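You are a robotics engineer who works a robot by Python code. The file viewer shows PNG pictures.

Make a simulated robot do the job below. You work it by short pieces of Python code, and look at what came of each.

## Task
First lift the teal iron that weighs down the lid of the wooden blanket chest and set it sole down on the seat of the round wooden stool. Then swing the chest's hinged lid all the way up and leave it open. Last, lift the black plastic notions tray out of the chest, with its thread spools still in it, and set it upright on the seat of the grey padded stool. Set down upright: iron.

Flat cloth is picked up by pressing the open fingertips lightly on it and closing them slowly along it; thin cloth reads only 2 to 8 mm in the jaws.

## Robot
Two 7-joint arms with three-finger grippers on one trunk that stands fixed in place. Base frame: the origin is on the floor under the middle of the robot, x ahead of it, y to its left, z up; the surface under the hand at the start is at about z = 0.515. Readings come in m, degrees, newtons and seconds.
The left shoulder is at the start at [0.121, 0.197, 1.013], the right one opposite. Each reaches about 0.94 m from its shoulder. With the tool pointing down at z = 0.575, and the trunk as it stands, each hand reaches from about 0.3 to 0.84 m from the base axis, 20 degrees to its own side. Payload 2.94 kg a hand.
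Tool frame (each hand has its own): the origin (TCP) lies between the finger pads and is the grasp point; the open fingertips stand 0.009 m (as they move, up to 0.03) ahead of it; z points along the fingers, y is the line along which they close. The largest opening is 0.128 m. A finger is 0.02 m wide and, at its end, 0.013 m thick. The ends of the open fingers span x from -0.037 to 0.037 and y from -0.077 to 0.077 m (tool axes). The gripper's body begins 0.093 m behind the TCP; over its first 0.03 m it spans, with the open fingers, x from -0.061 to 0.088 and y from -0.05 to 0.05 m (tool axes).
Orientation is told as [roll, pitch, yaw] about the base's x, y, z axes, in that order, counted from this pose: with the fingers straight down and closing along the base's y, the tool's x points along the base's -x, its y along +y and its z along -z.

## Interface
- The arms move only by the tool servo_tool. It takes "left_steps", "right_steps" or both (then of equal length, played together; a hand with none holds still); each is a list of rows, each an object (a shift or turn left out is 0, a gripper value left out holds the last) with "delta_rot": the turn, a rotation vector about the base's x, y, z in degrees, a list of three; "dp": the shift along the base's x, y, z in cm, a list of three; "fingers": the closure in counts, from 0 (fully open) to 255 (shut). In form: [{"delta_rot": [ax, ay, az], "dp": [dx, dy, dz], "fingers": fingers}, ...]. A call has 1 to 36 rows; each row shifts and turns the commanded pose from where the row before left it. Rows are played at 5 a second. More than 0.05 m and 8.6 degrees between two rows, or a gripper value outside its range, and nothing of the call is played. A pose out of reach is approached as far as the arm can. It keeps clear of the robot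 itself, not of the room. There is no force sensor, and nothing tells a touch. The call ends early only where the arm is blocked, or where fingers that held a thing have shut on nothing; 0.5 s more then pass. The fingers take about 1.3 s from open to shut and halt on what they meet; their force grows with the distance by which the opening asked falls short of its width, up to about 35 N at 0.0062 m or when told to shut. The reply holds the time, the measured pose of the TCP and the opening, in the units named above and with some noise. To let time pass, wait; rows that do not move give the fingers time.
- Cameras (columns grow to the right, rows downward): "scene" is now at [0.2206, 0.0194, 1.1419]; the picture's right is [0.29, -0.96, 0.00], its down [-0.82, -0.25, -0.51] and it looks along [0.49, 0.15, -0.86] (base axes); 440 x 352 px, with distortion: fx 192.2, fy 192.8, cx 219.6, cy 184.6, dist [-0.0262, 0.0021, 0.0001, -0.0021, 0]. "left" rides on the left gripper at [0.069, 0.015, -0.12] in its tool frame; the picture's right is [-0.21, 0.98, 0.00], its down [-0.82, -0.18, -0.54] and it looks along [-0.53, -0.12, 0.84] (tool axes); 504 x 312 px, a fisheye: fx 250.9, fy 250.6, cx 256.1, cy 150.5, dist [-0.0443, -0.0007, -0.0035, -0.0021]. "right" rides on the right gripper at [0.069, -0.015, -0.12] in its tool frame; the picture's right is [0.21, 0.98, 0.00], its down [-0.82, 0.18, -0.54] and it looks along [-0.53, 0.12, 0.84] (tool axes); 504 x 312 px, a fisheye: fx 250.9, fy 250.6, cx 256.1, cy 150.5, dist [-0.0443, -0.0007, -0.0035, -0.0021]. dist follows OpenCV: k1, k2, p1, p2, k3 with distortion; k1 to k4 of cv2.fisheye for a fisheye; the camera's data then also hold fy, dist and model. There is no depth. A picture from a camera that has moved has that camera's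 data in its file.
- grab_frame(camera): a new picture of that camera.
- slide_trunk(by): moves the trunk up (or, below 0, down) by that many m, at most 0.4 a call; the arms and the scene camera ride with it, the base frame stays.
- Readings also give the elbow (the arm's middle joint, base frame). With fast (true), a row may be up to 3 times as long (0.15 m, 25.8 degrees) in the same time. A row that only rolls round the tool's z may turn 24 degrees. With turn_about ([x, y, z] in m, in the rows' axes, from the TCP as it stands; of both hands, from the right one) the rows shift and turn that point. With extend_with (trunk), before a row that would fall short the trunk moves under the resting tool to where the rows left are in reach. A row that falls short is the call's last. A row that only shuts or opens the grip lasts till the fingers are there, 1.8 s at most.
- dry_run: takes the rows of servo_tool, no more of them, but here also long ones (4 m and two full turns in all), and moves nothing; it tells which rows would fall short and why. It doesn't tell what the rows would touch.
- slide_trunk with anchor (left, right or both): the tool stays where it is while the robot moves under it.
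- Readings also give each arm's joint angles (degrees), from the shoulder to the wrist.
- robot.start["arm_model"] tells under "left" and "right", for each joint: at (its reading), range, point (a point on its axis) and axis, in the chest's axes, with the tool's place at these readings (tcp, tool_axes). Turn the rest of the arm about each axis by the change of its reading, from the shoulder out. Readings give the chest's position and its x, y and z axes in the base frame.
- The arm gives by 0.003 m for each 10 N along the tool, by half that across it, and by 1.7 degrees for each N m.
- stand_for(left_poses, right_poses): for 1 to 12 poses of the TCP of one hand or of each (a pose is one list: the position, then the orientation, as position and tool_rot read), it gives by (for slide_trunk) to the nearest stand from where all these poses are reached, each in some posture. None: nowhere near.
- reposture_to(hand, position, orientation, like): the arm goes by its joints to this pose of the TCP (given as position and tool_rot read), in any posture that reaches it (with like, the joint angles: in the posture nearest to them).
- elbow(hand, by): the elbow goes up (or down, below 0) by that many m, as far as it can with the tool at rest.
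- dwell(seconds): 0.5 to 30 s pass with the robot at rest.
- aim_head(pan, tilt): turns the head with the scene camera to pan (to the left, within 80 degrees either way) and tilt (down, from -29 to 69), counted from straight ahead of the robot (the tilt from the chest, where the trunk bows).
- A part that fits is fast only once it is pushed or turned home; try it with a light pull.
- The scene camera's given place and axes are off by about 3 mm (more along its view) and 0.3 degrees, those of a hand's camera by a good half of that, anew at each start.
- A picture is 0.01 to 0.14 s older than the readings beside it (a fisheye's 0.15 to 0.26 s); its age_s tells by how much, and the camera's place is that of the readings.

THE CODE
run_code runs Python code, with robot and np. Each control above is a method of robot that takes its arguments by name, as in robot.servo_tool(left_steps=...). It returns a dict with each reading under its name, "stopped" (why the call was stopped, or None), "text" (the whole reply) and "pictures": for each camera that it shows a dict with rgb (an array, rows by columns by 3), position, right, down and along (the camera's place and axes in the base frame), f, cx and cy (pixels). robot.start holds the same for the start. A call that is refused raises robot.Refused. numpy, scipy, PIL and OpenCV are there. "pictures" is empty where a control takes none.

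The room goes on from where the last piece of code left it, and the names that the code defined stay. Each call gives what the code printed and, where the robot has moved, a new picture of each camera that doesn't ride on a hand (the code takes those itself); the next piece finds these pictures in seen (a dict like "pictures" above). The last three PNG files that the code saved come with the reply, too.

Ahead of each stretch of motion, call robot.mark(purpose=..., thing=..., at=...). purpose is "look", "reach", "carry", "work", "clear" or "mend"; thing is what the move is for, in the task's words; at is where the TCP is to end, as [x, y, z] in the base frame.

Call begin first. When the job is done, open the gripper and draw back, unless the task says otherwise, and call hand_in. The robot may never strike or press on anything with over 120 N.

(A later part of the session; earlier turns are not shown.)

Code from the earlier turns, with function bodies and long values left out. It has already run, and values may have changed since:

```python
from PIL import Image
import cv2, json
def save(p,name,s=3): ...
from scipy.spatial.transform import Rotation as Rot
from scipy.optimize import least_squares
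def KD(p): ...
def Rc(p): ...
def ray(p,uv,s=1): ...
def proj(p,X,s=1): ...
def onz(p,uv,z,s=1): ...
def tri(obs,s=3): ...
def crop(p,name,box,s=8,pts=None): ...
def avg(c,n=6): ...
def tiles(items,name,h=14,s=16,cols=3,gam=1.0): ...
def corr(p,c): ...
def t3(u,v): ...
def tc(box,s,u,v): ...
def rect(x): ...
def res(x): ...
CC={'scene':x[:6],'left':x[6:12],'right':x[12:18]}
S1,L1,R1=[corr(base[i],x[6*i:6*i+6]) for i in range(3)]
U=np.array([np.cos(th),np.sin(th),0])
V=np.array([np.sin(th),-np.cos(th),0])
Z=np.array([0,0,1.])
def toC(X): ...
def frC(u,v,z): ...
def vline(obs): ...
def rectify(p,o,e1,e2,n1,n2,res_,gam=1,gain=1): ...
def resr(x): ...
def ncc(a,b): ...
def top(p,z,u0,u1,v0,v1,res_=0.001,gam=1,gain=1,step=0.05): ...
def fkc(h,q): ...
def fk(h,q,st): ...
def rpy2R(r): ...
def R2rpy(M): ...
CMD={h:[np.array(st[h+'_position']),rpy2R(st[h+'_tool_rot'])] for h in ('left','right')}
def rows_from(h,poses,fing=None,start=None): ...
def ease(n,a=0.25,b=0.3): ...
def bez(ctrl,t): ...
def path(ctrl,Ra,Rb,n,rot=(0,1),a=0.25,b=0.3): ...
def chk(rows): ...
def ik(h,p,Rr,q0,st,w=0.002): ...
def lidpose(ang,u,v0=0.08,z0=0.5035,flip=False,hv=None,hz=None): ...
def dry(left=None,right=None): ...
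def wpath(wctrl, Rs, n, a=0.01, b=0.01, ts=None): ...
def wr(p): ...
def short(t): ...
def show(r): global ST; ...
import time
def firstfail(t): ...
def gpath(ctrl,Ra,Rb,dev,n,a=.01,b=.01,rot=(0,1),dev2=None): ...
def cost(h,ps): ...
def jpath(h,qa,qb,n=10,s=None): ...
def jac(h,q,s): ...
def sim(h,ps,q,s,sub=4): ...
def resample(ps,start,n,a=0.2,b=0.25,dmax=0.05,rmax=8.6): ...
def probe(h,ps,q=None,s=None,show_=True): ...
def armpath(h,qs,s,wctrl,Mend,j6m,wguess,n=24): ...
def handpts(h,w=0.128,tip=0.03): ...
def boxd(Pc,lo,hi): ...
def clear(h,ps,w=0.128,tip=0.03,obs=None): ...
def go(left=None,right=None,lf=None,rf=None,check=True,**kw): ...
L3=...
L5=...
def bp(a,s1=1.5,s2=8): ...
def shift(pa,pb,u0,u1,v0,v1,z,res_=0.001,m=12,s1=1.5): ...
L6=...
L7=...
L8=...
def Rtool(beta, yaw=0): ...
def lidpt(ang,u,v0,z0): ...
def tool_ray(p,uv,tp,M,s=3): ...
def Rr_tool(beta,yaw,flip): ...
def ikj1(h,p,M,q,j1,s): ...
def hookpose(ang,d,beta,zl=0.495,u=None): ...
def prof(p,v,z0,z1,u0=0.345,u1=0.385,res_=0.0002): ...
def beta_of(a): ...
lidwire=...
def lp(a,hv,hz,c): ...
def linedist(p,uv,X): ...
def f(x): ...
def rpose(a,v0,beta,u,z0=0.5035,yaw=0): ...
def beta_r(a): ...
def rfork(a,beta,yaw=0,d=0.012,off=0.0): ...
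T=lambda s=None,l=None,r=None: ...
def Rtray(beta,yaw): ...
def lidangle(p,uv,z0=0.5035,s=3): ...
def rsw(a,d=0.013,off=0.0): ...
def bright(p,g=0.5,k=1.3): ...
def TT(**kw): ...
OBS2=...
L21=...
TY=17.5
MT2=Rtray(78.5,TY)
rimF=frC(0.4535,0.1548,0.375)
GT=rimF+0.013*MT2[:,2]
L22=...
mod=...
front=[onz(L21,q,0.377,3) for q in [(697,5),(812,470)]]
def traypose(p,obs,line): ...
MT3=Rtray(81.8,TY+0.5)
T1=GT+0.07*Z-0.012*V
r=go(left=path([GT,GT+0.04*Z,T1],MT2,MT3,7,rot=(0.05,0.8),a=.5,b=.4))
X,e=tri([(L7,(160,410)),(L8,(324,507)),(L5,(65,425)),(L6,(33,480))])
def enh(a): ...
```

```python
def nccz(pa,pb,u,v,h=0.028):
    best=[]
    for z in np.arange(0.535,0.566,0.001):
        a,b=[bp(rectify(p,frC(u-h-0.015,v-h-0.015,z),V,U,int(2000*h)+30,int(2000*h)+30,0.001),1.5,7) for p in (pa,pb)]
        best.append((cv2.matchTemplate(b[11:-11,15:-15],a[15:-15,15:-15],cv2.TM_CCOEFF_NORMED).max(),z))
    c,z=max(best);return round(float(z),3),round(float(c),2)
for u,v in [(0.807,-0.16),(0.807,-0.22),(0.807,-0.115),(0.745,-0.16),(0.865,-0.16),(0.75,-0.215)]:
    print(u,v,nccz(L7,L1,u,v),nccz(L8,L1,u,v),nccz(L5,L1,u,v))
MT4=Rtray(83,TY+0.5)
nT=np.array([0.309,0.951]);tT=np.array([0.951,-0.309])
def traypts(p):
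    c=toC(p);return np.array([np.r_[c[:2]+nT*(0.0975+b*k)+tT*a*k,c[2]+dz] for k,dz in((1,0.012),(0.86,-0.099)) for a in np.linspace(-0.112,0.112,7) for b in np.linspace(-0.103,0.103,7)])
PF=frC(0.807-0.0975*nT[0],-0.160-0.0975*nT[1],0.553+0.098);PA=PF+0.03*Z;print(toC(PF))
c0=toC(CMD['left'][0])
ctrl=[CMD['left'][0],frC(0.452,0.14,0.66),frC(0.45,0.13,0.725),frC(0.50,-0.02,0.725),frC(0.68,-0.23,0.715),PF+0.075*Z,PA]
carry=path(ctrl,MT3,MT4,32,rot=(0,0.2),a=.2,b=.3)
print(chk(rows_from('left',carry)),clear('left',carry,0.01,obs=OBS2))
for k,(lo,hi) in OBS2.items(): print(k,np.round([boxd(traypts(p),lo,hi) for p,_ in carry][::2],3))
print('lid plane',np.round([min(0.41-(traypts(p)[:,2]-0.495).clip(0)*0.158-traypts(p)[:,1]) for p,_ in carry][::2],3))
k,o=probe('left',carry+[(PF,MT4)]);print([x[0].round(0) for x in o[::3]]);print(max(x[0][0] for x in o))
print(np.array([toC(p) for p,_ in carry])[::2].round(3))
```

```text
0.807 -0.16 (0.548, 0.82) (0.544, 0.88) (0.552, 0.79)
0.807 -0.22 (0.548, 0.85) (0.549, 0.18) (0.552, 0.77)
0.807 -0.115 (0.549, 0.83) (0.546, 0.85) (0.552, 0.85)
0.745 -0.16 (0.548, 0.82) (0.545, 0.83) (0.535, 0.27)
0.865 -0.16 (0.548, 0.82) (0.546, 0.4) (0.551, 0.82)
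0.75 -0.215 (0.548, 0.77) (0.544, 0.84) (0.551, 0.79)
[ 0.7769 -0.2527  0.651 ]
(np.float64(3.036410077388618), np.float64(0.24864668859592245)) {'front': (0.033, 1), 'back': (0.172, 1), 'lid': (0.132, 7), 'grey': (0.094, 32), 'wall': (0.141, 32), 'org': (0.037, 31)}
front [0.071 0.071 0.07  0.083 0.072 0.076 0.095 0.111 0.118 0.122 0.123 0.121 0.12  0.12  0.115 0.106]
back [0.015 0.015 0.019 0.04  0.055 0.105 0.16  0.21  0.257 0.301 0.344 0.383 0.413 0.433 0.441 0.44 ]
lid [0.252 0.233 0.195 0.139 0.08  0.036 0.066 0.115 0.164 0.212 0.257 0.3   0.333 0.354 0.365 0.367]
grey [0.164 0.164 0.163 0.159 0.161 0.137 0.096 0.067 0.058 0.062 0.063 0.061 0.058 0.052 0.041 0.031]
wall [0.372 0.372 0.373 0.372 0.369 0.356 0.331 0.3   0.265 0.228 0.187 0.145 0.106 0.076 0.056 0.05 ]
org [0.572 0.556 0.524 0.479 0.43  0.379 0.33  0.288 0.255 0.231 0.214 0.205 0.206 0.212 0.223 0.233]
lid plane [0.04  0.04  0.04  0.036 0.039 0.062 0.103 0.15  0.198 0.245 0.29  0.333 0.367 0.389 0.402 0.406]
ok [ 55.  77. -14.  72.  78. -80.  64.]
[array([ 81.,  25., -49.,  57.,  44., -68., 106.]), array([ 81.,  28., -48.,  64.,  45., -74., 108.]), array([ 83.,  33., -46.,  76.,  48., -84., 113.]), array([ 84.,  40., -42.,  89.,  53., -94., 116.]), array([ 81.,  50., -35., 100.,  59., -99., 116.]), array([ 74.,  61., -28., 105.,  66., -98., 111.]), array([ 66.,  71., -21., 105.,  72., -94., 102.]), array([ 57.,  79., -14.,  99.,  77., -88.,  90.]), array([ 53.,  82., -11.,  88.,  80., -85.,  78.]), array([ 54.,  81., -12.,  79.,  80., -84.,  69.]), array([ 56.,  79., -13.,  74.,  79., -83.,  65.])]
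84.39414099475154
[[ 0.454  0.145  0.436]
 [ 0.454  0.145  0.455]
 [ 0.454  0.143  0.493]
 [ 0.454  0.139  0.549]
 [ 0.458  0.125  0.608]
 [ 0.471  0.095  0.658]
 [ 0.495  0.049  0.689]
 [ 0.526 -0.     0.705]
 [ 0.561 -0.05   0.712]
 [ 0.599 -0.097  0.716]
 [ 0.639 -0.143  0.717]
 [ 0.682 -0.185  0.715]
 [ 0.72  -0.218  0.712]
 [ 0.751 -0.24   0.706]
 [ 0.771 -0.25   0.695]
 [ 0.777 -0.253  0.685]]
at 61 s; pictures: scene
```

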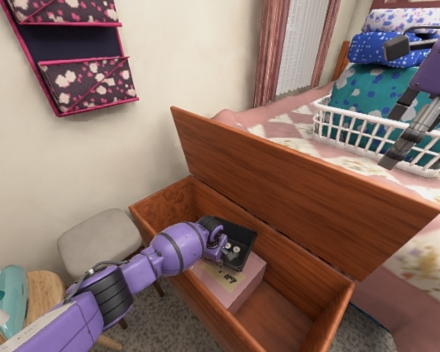

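```python
PF=frC(0.805-0.0975*nT[0],-0.159-0.0975*nT[1],0.548+0.0975);PA=PF+0.025*Z
ctrl=[CMD['left'][0],frC(0.452,0.125,0.66),frC(0.45,0.12,0.72),frC(0.50,-0.02,0.715),frC(0.68,-0.23,0.705),PF+0.07*Z,PA]
carry=path(ctrl,MT3,MT4,31,rot=(0,0.2),a=.2,b=.3)
robot.mark(purpose='carry',thing='black plastic notions tray',at=[float(a) for a in PF])
r=go(left=carry)
if r:
    L24=corr(avg('left',6),CC['left']);crop(bright(L24,0.7,1.0),'a.png',(0,0,504,312),3)
    S24=corr(avg('scene',6),CC['scene']);crop(bright(S24,0.7,1.0),'b.png',(10,140,170,300),7)
```

```text
t: 67.5
left_position: [0.6287, 0.5249, 0.6699]
left_tool_rot: [-6.9, -0.2, 63.1]
left_width: 0.0029
left_joint angles: [55.2, 78.1, -13.7, 73.7, 78.1, -81.8, 65.3]
left_elbow: [0.2651, 0.5199, 0.9231]
right_position: [0.5542, -0.32, 1.0273]
right_tool_rot: [15.7, 7.5, -133.1]
right_width: 0.1281
right_joint angles: [161.9, 103.1, -96.4, 116.0, -79.9, 96.8, -1.5]
right_elbow: [0.2462, -0.5135, 1.1567]
left joints allow a turn about the tool's z of: [230.0, -110.0]
trunk travel left (down, up): [-0.23, 0.317]
chest position: [0.0888, -0.0002, 1.0313]
chest axes: [[0.7878, -0.0001, -0.616], [0.0, 1.0, -0.0002], [0.616, 0.0002, 0.7878]]
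head pan, tilt: [0.0, 37.9]
left err mm [-0.   1.3 -0.6] deg [ 0.2 -0.   0.1] chest coords [ 0.7758 -0.2526  0.6699]
stopped: None
at 68 s; pictures: scene, a.png, b.png
```

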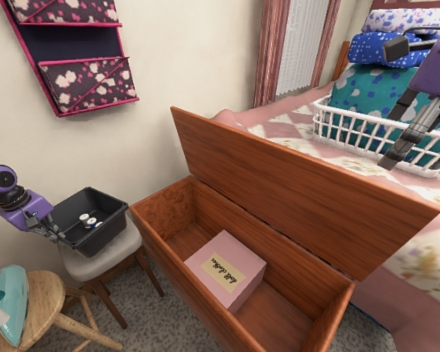

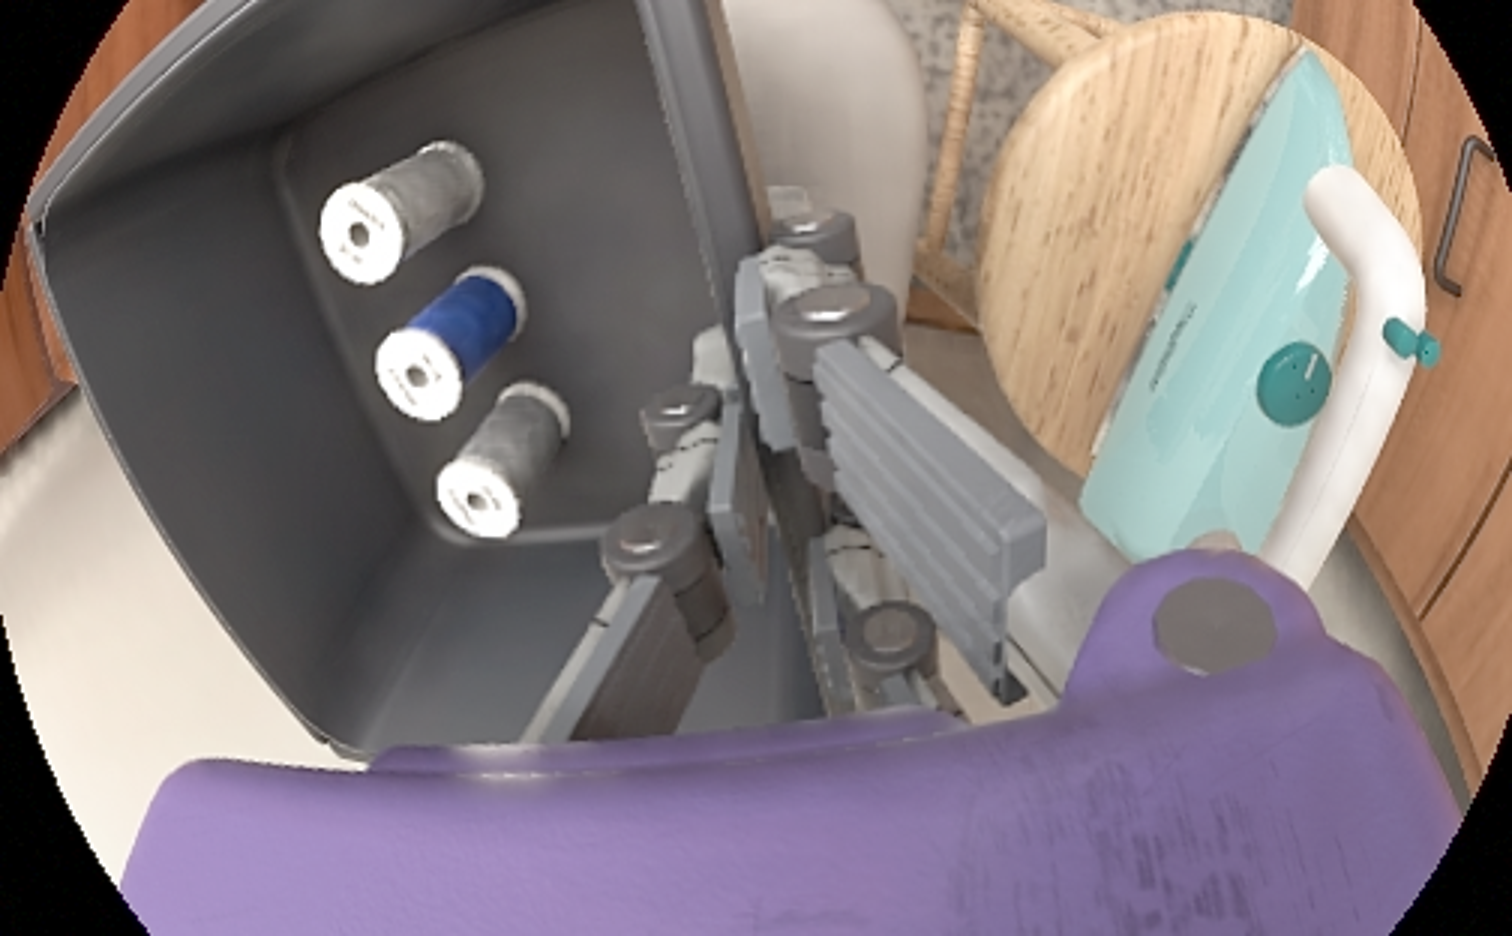

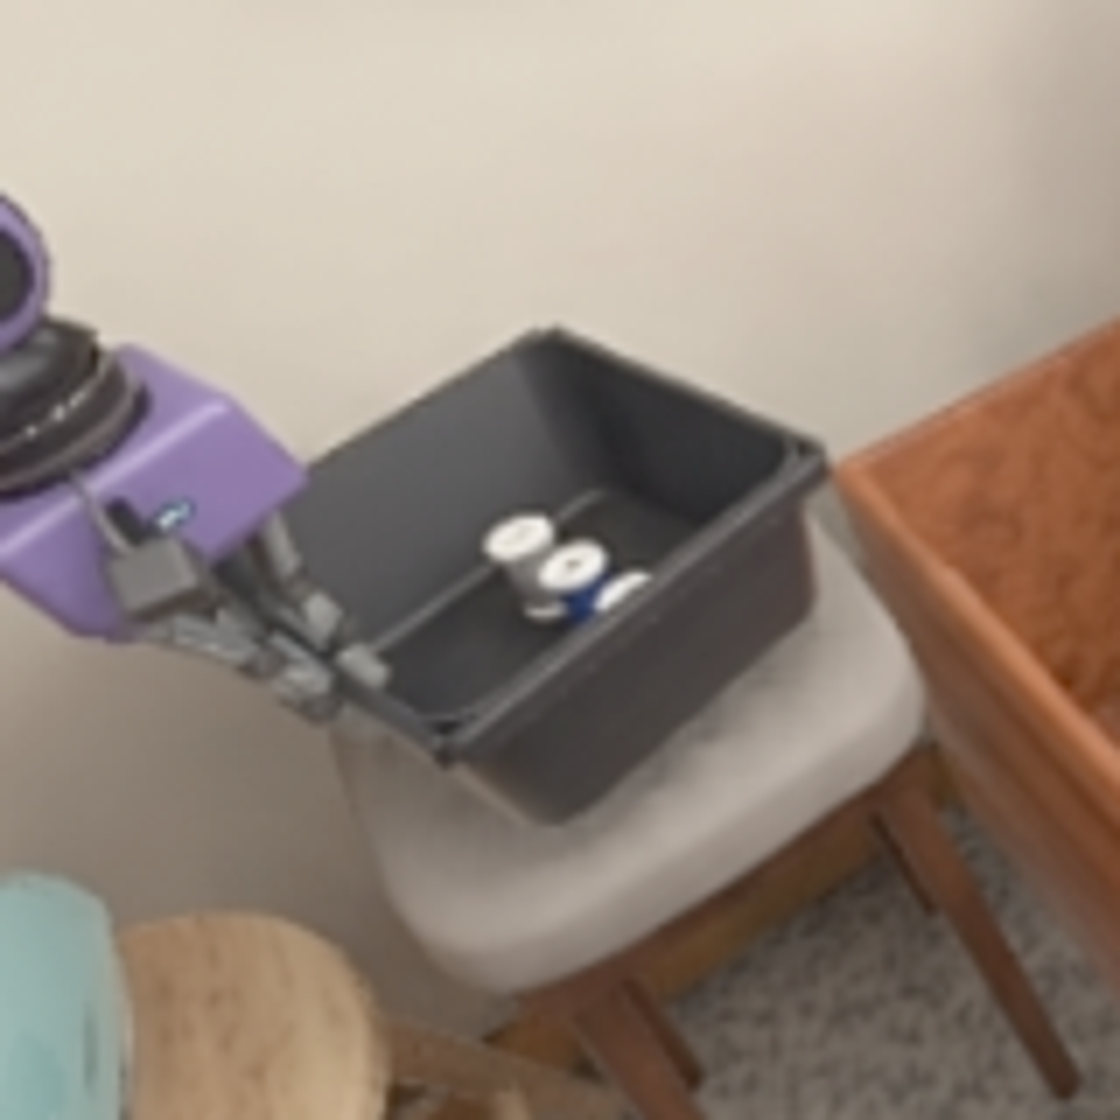

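```python
PD=PF-0.002*Z
r=go(left=path([PA,PD],MT4,MT4,7,a=.2,b=.7))
if r:
    L25=corr(avg('left',6),CC['left']);crop(bright(L25,0.7,1.0),'a.png',(0,0,504,312),3)
    S25=corr(avg('scene',6),CC['scene']);crop(bright(S25,0.7,1.0),'b.png',(10,140,170,300),7)
    a,b=[p['rgb'][40:190,90:200].astype(np.float32).mean(2) for p in (L24,L25)];print(cv2.phaseCorrelate(a,b))
```

```text
t: 69.0
left_position: [0.6301, 0.5232, 0.6453]
left_tool_rot: [-7.2, 0.0, 63.2]
left_width: 0.0029
left_joint angles: [55.1, 76.0, -14.6, 72.0, 76.7, -79.9, 64.4]
left_elbow: [0.268, 0.5159, 0.9099]
right_position: [0.5541, -0.3201, 1.0273]
right_tool_rot: [15.7, 7.5, -133.1]
right_width: 0.1281
right_joint angles: [161.9, 103.1, -96.4, 116.0, -79.9, 96.8, -1.5]
right_elbow: [0.2462, -0.5135, 1.1567]
left joints allow a turn about the tool's z of: [230.0, -110.0]
trunk travel left (down, up): [-0.23, 0.317]
chest position: [0.0887, -0.0003, 1.0313]
chest axes: [[0.7879, -0.0001, -0.6158], [0.0, 1.0, -0.0001], [0.6158, 0.0001, 0.7879]]
head pan, tilt: [0.0, 37.9]
left err mm [ 1.4 -0.4  1.8] deg [-0.1 -0.2  0.2] chest coords [ 0.7756 -0.2505  0.6453]
stopped: None
((0.03847655879042833, -0.016879196732915602), 0.9914731021457248)
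at 69 s; pictures: scene, a.png, b.png
```

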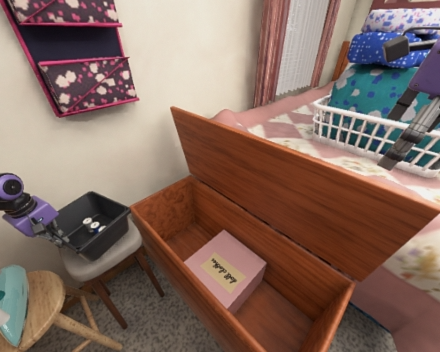

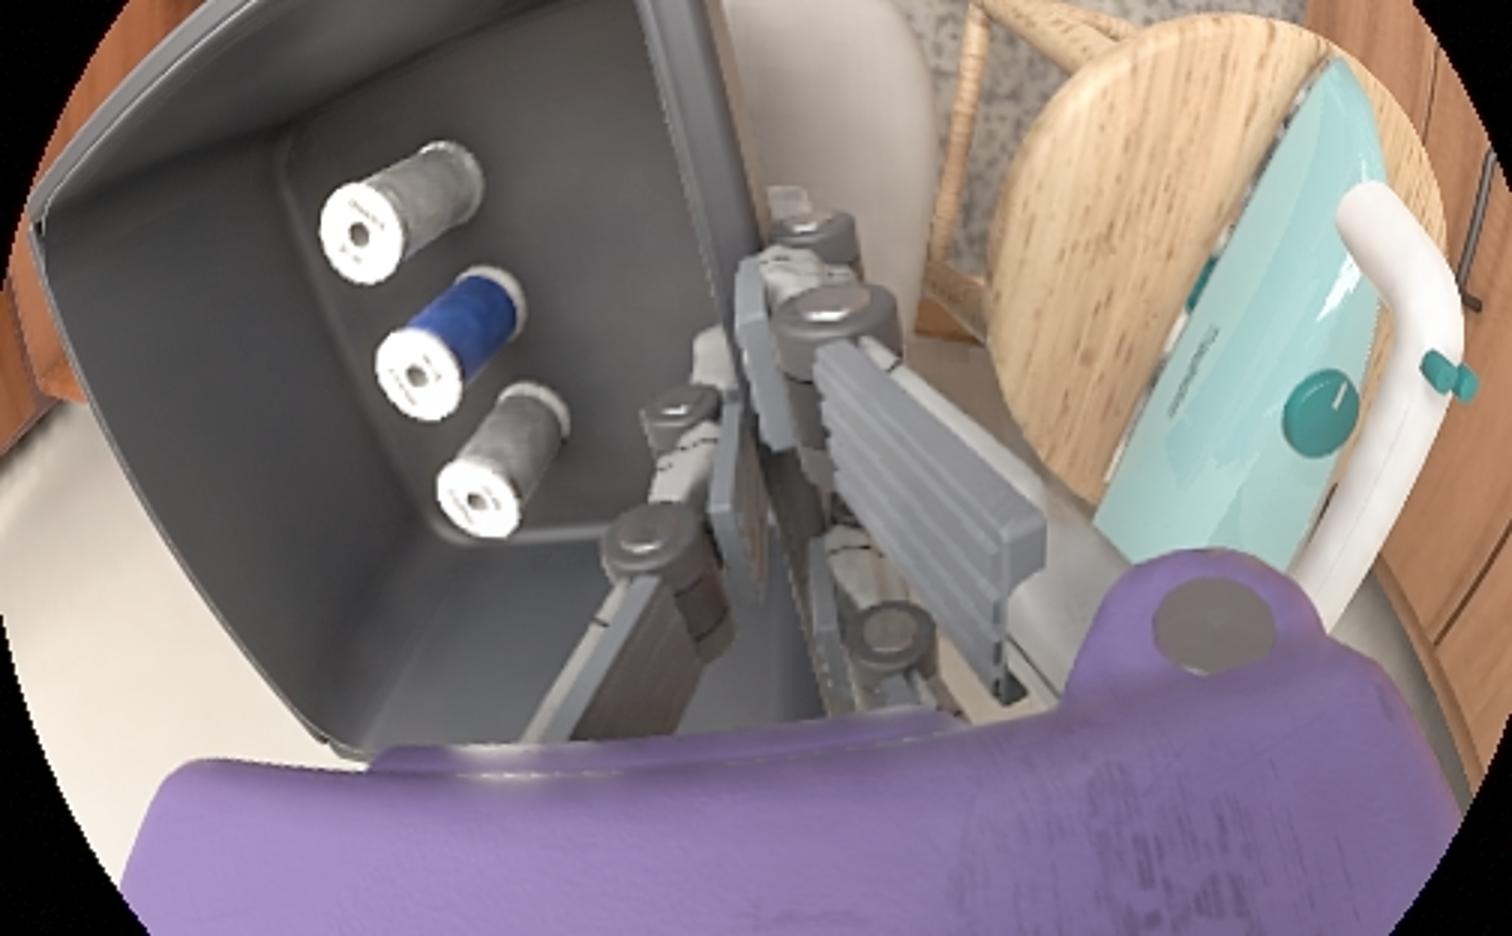

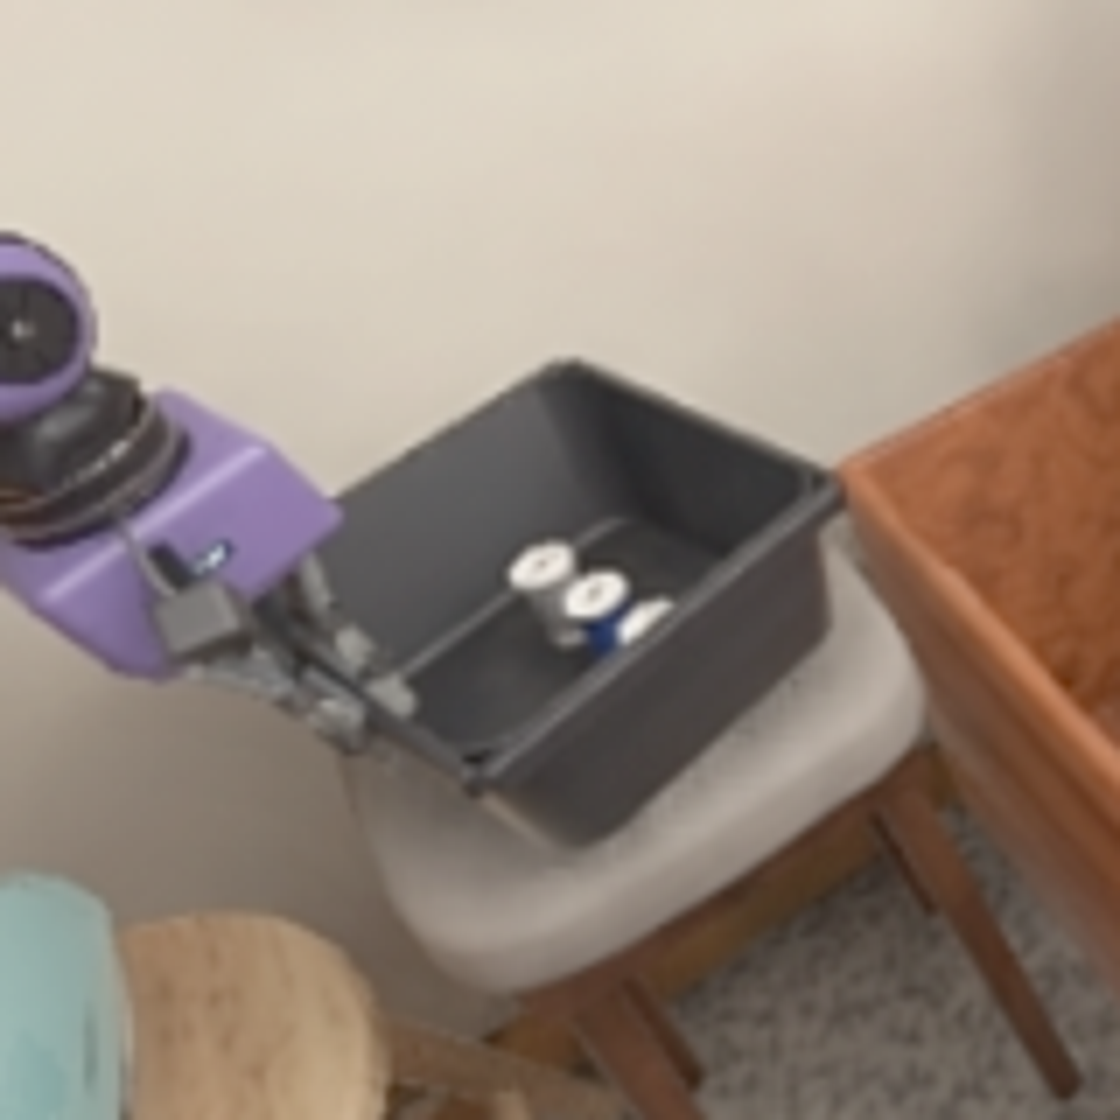

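```python
PD2=PD-0.0012*Z;upv=-MT4[:,2]
PE=PD2+0.115*upv-0.075*U-0.03*V
robot.mark(purpose='clear',thing='black plastic notions tray',at=[float(a) for a in PE])
ups=path([PD2,PD2+0.08*upv,PD2+0.115*upv,PE],MT4,MT4,9,a=.35,b=.35)
print([toC(p).round(3) for p,_ in ups],clear('left',ups,0.06,obs=OBS2))
r=go(left=[(PD2,MT4),(PD2,MT4)]+ups,lf=[255,170,170,170,170,150,110,60,0,0,0])
if r:
    time.sleep(1.0)
    L26=corr(avg('left',6),CC['left']);crop(bright(L26,0.7,1.0),'a.png',(0,0,504,312),3)
    S26=corr(avg('scene',6),CC['scene']);crop(bright(S26,0.7,1.0),'b.png',(10,140,170,300),7);crop(S26,'c.png',(0,0,440,352),3,lidwire(81))
```

```text
[array([ 0.775, -0.252,  0.647]), array([ 0.774, -0.254,  0.661]), array([ 0.773, -0.257,  0.684]), array([ 0.769, -0.261,  0.712]), array([ 0.757, -0.269,  0.737]), array([ 0.734, -0.279,  0.752]), array([ 0.713, -0.288,  0.756]), array([ 0.7  , -0.293,  0.756]), array([ 0.696, -0.295,  0.756])] {'front': (0.243, 1), 'back': (0.596, 1), 'lid': (0.517, 1), 'grey': (0.057, 1), 'wall': (0.144, 1), 'org': (0.041, 1)}
t: 72.2
left_position: [0.5421, 0.4977, 0.7586]
left_tool_rot: [-7.1, -0.3, 63.0]
left_width: 0.1278
left_joint angles: [20.9, 93.3, 14.6, 97.0, 91.3, -79.7, 76.3]
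left_elbow: [0.1837, 0.5558, 1.0138]
right_position: [0.554, -0.3202, 1.0273]
right_tool_rot: [15.7, 7.5, -133.1]
right_width: 0.1281
right_joint angles: [161.9, 103.1, -96.4, 116.0, -79.9, 96.9, -1.5]
right_elbow: [0.2462, -0.5135, 1.1567]
left joints allow a turn about the tool's z of: [240.0, -90.0]
trunk travel left (down, up): [-0.23, 0.317]
chest position: [0.0886, -0.0004, 1.0312]
chest axes: [[0.7879, 0.0, -0.6159], [0.0, 1.0, 0.0], [0.6159, 0.0, 0.7879]]
head pan, tilt: [0.0, 37.9]
left err mm [ 0.1 -0.4  2.2] deg [ 0.2 -0.2 -0. ] chest coords [ 0.6953 -0.2947  0.7586]
stopped: None
at 72 s; pictures: scene, a.png, b.png, c.png
```

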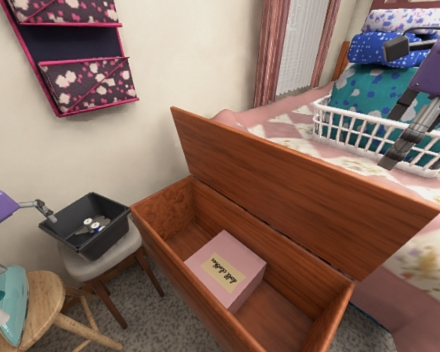

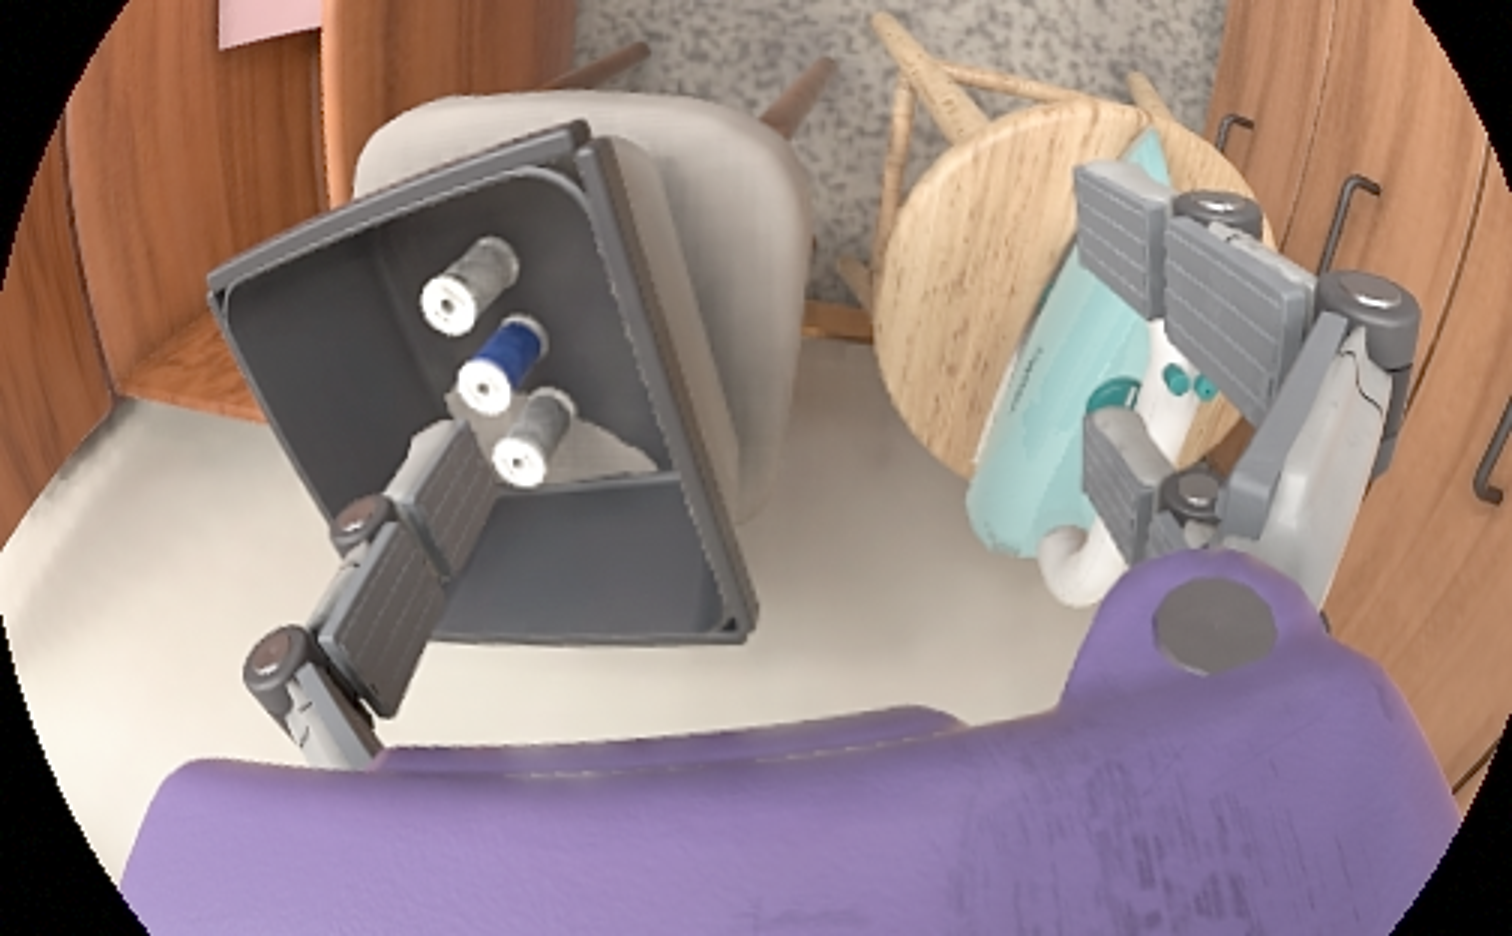

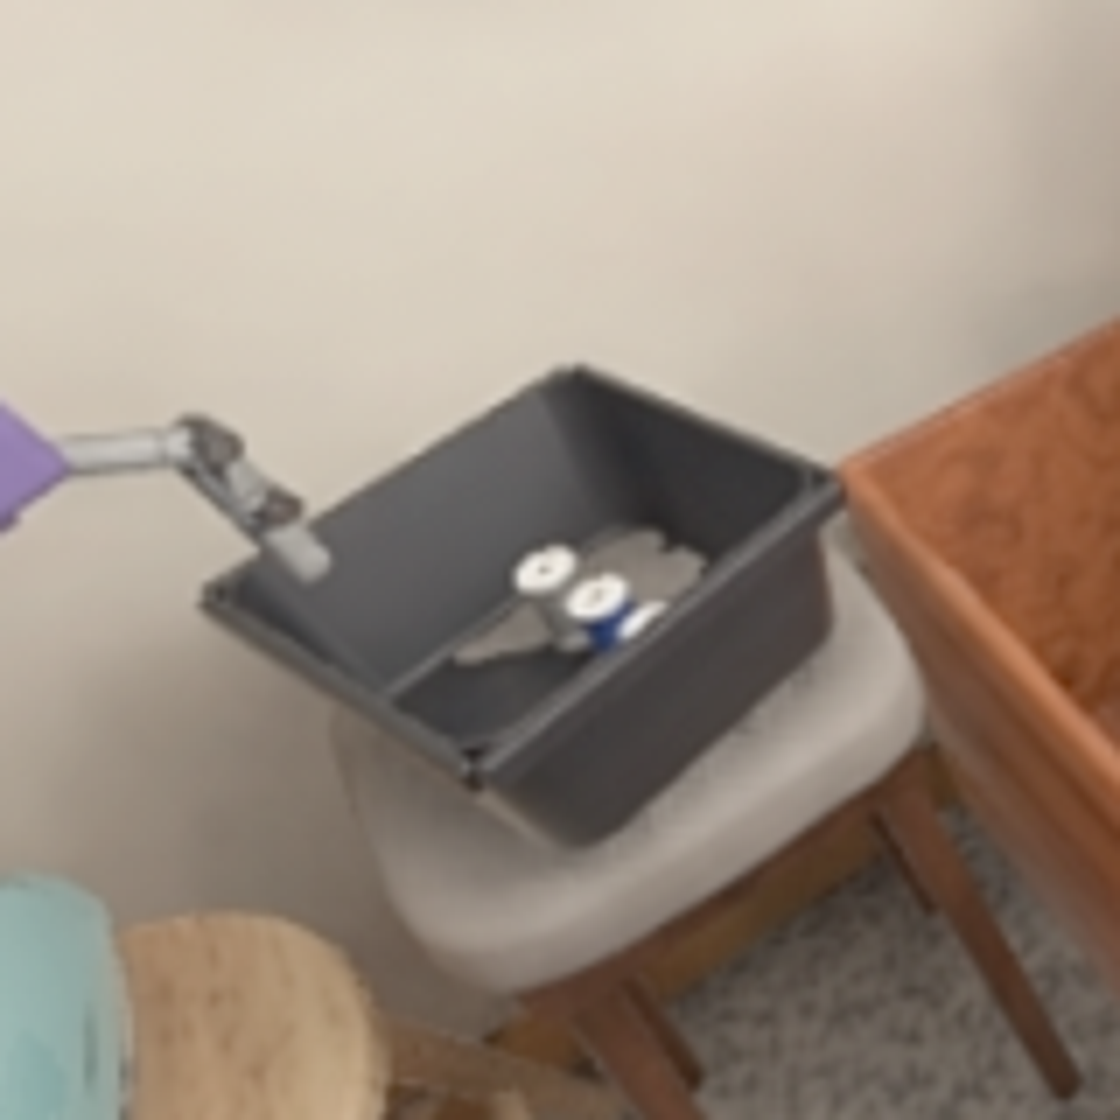

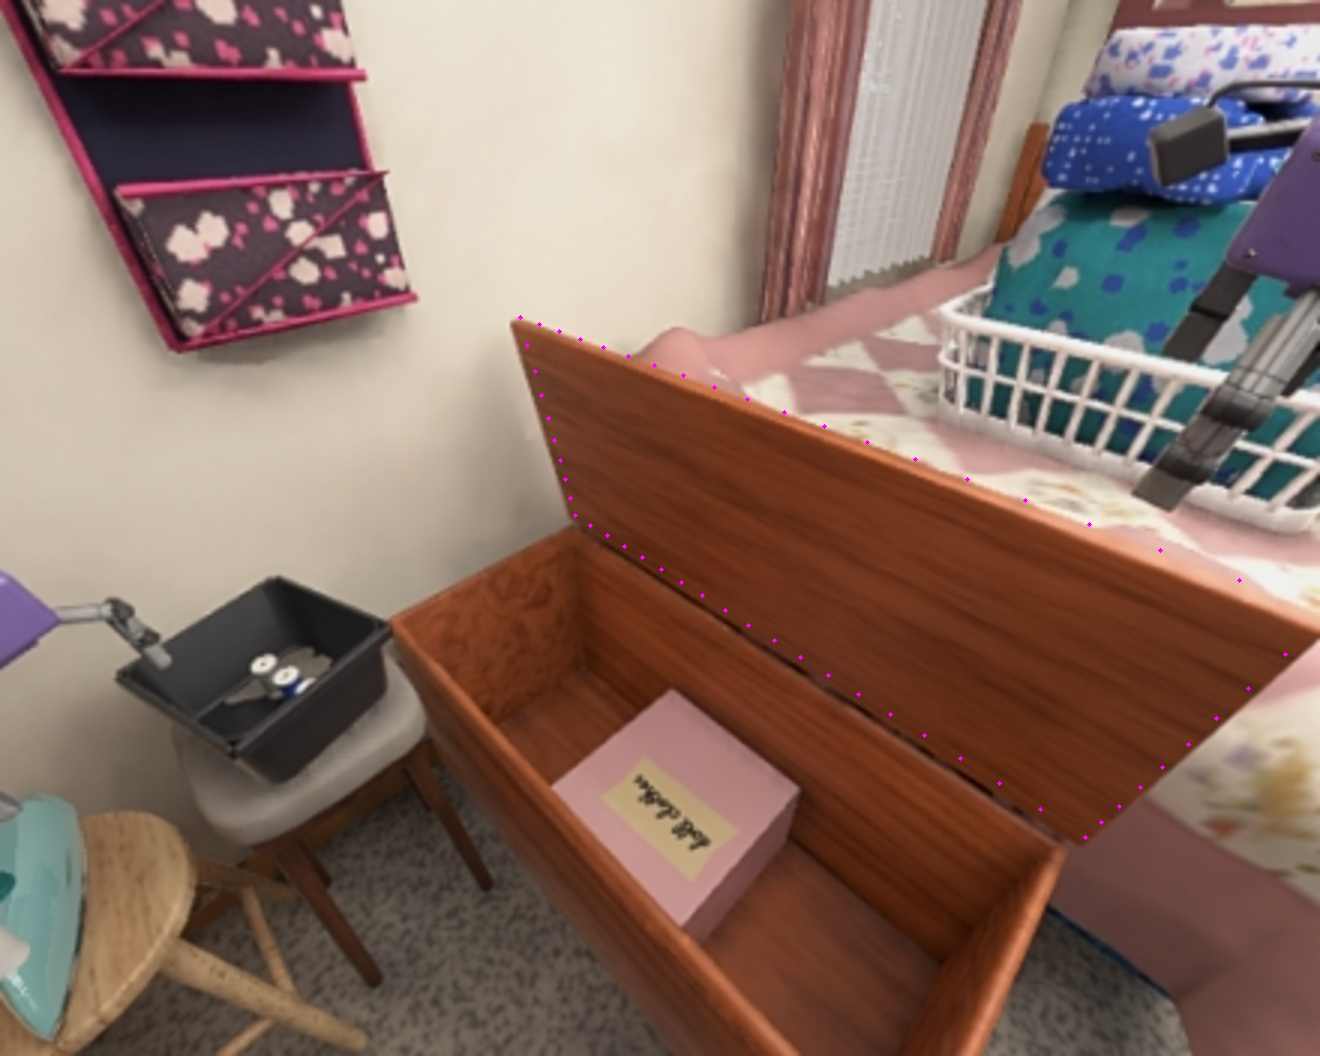

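```python
from PIL import Image
for c in ['scene','left','right']:
    r=robot.grab_frame(camera=c)
    p=r['pictures'][c]
    im=Image.fromarray(np.asarray(p['rgb']).astype('uint8'))
    im=im.resize((im.width*2,im.height*2),Image.LANCZOS)
    im.save(f'final_{c}.png')
print(r['text'])
```

```text
taken
at 72 s; pictures: final_scene.png, final_left.png, final_right.png
```

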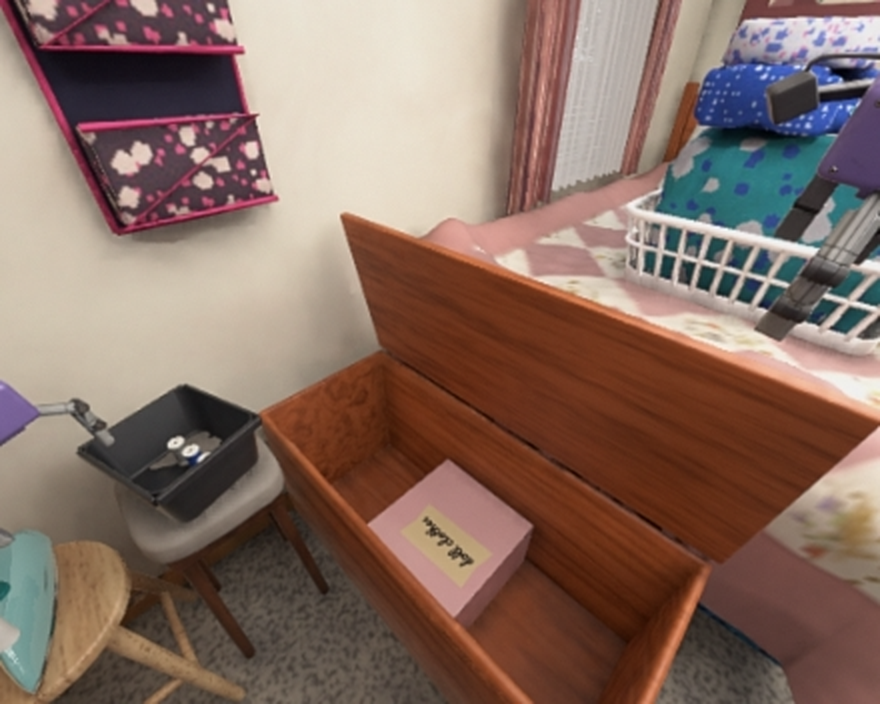

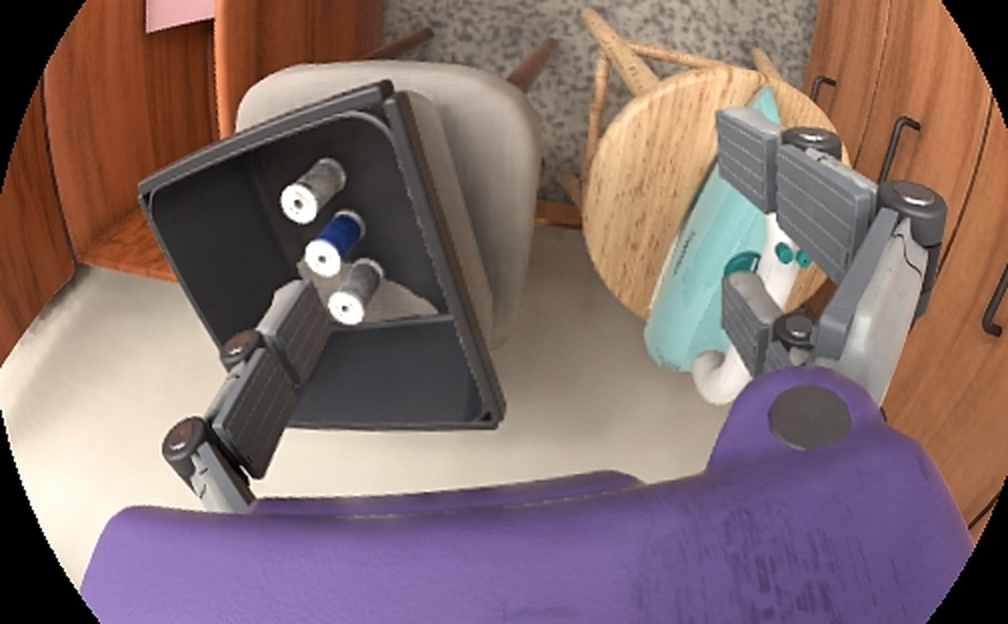

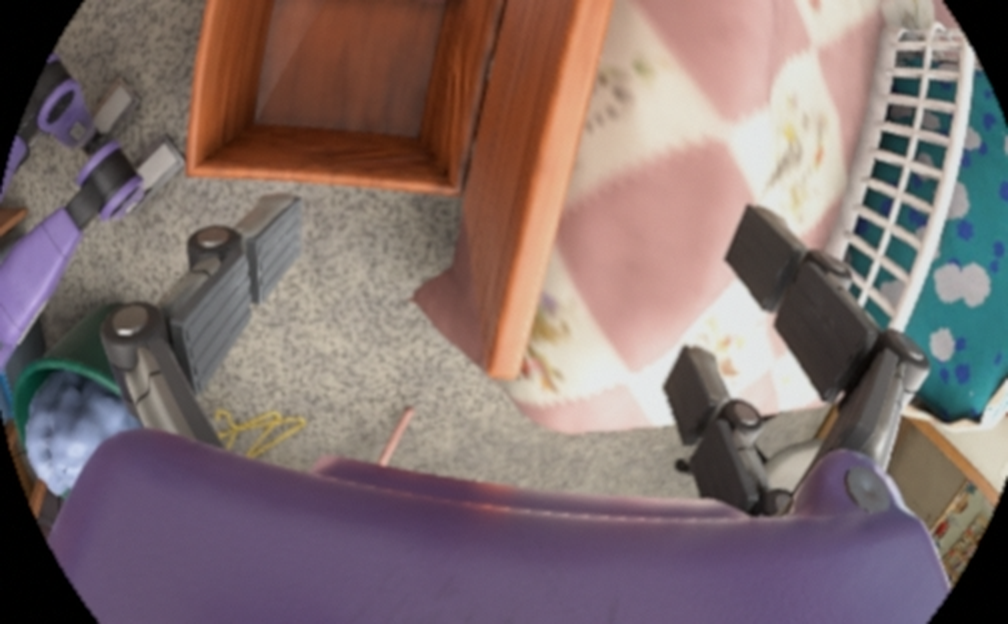

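Request:
hand_in()

```text
Handed in.
```

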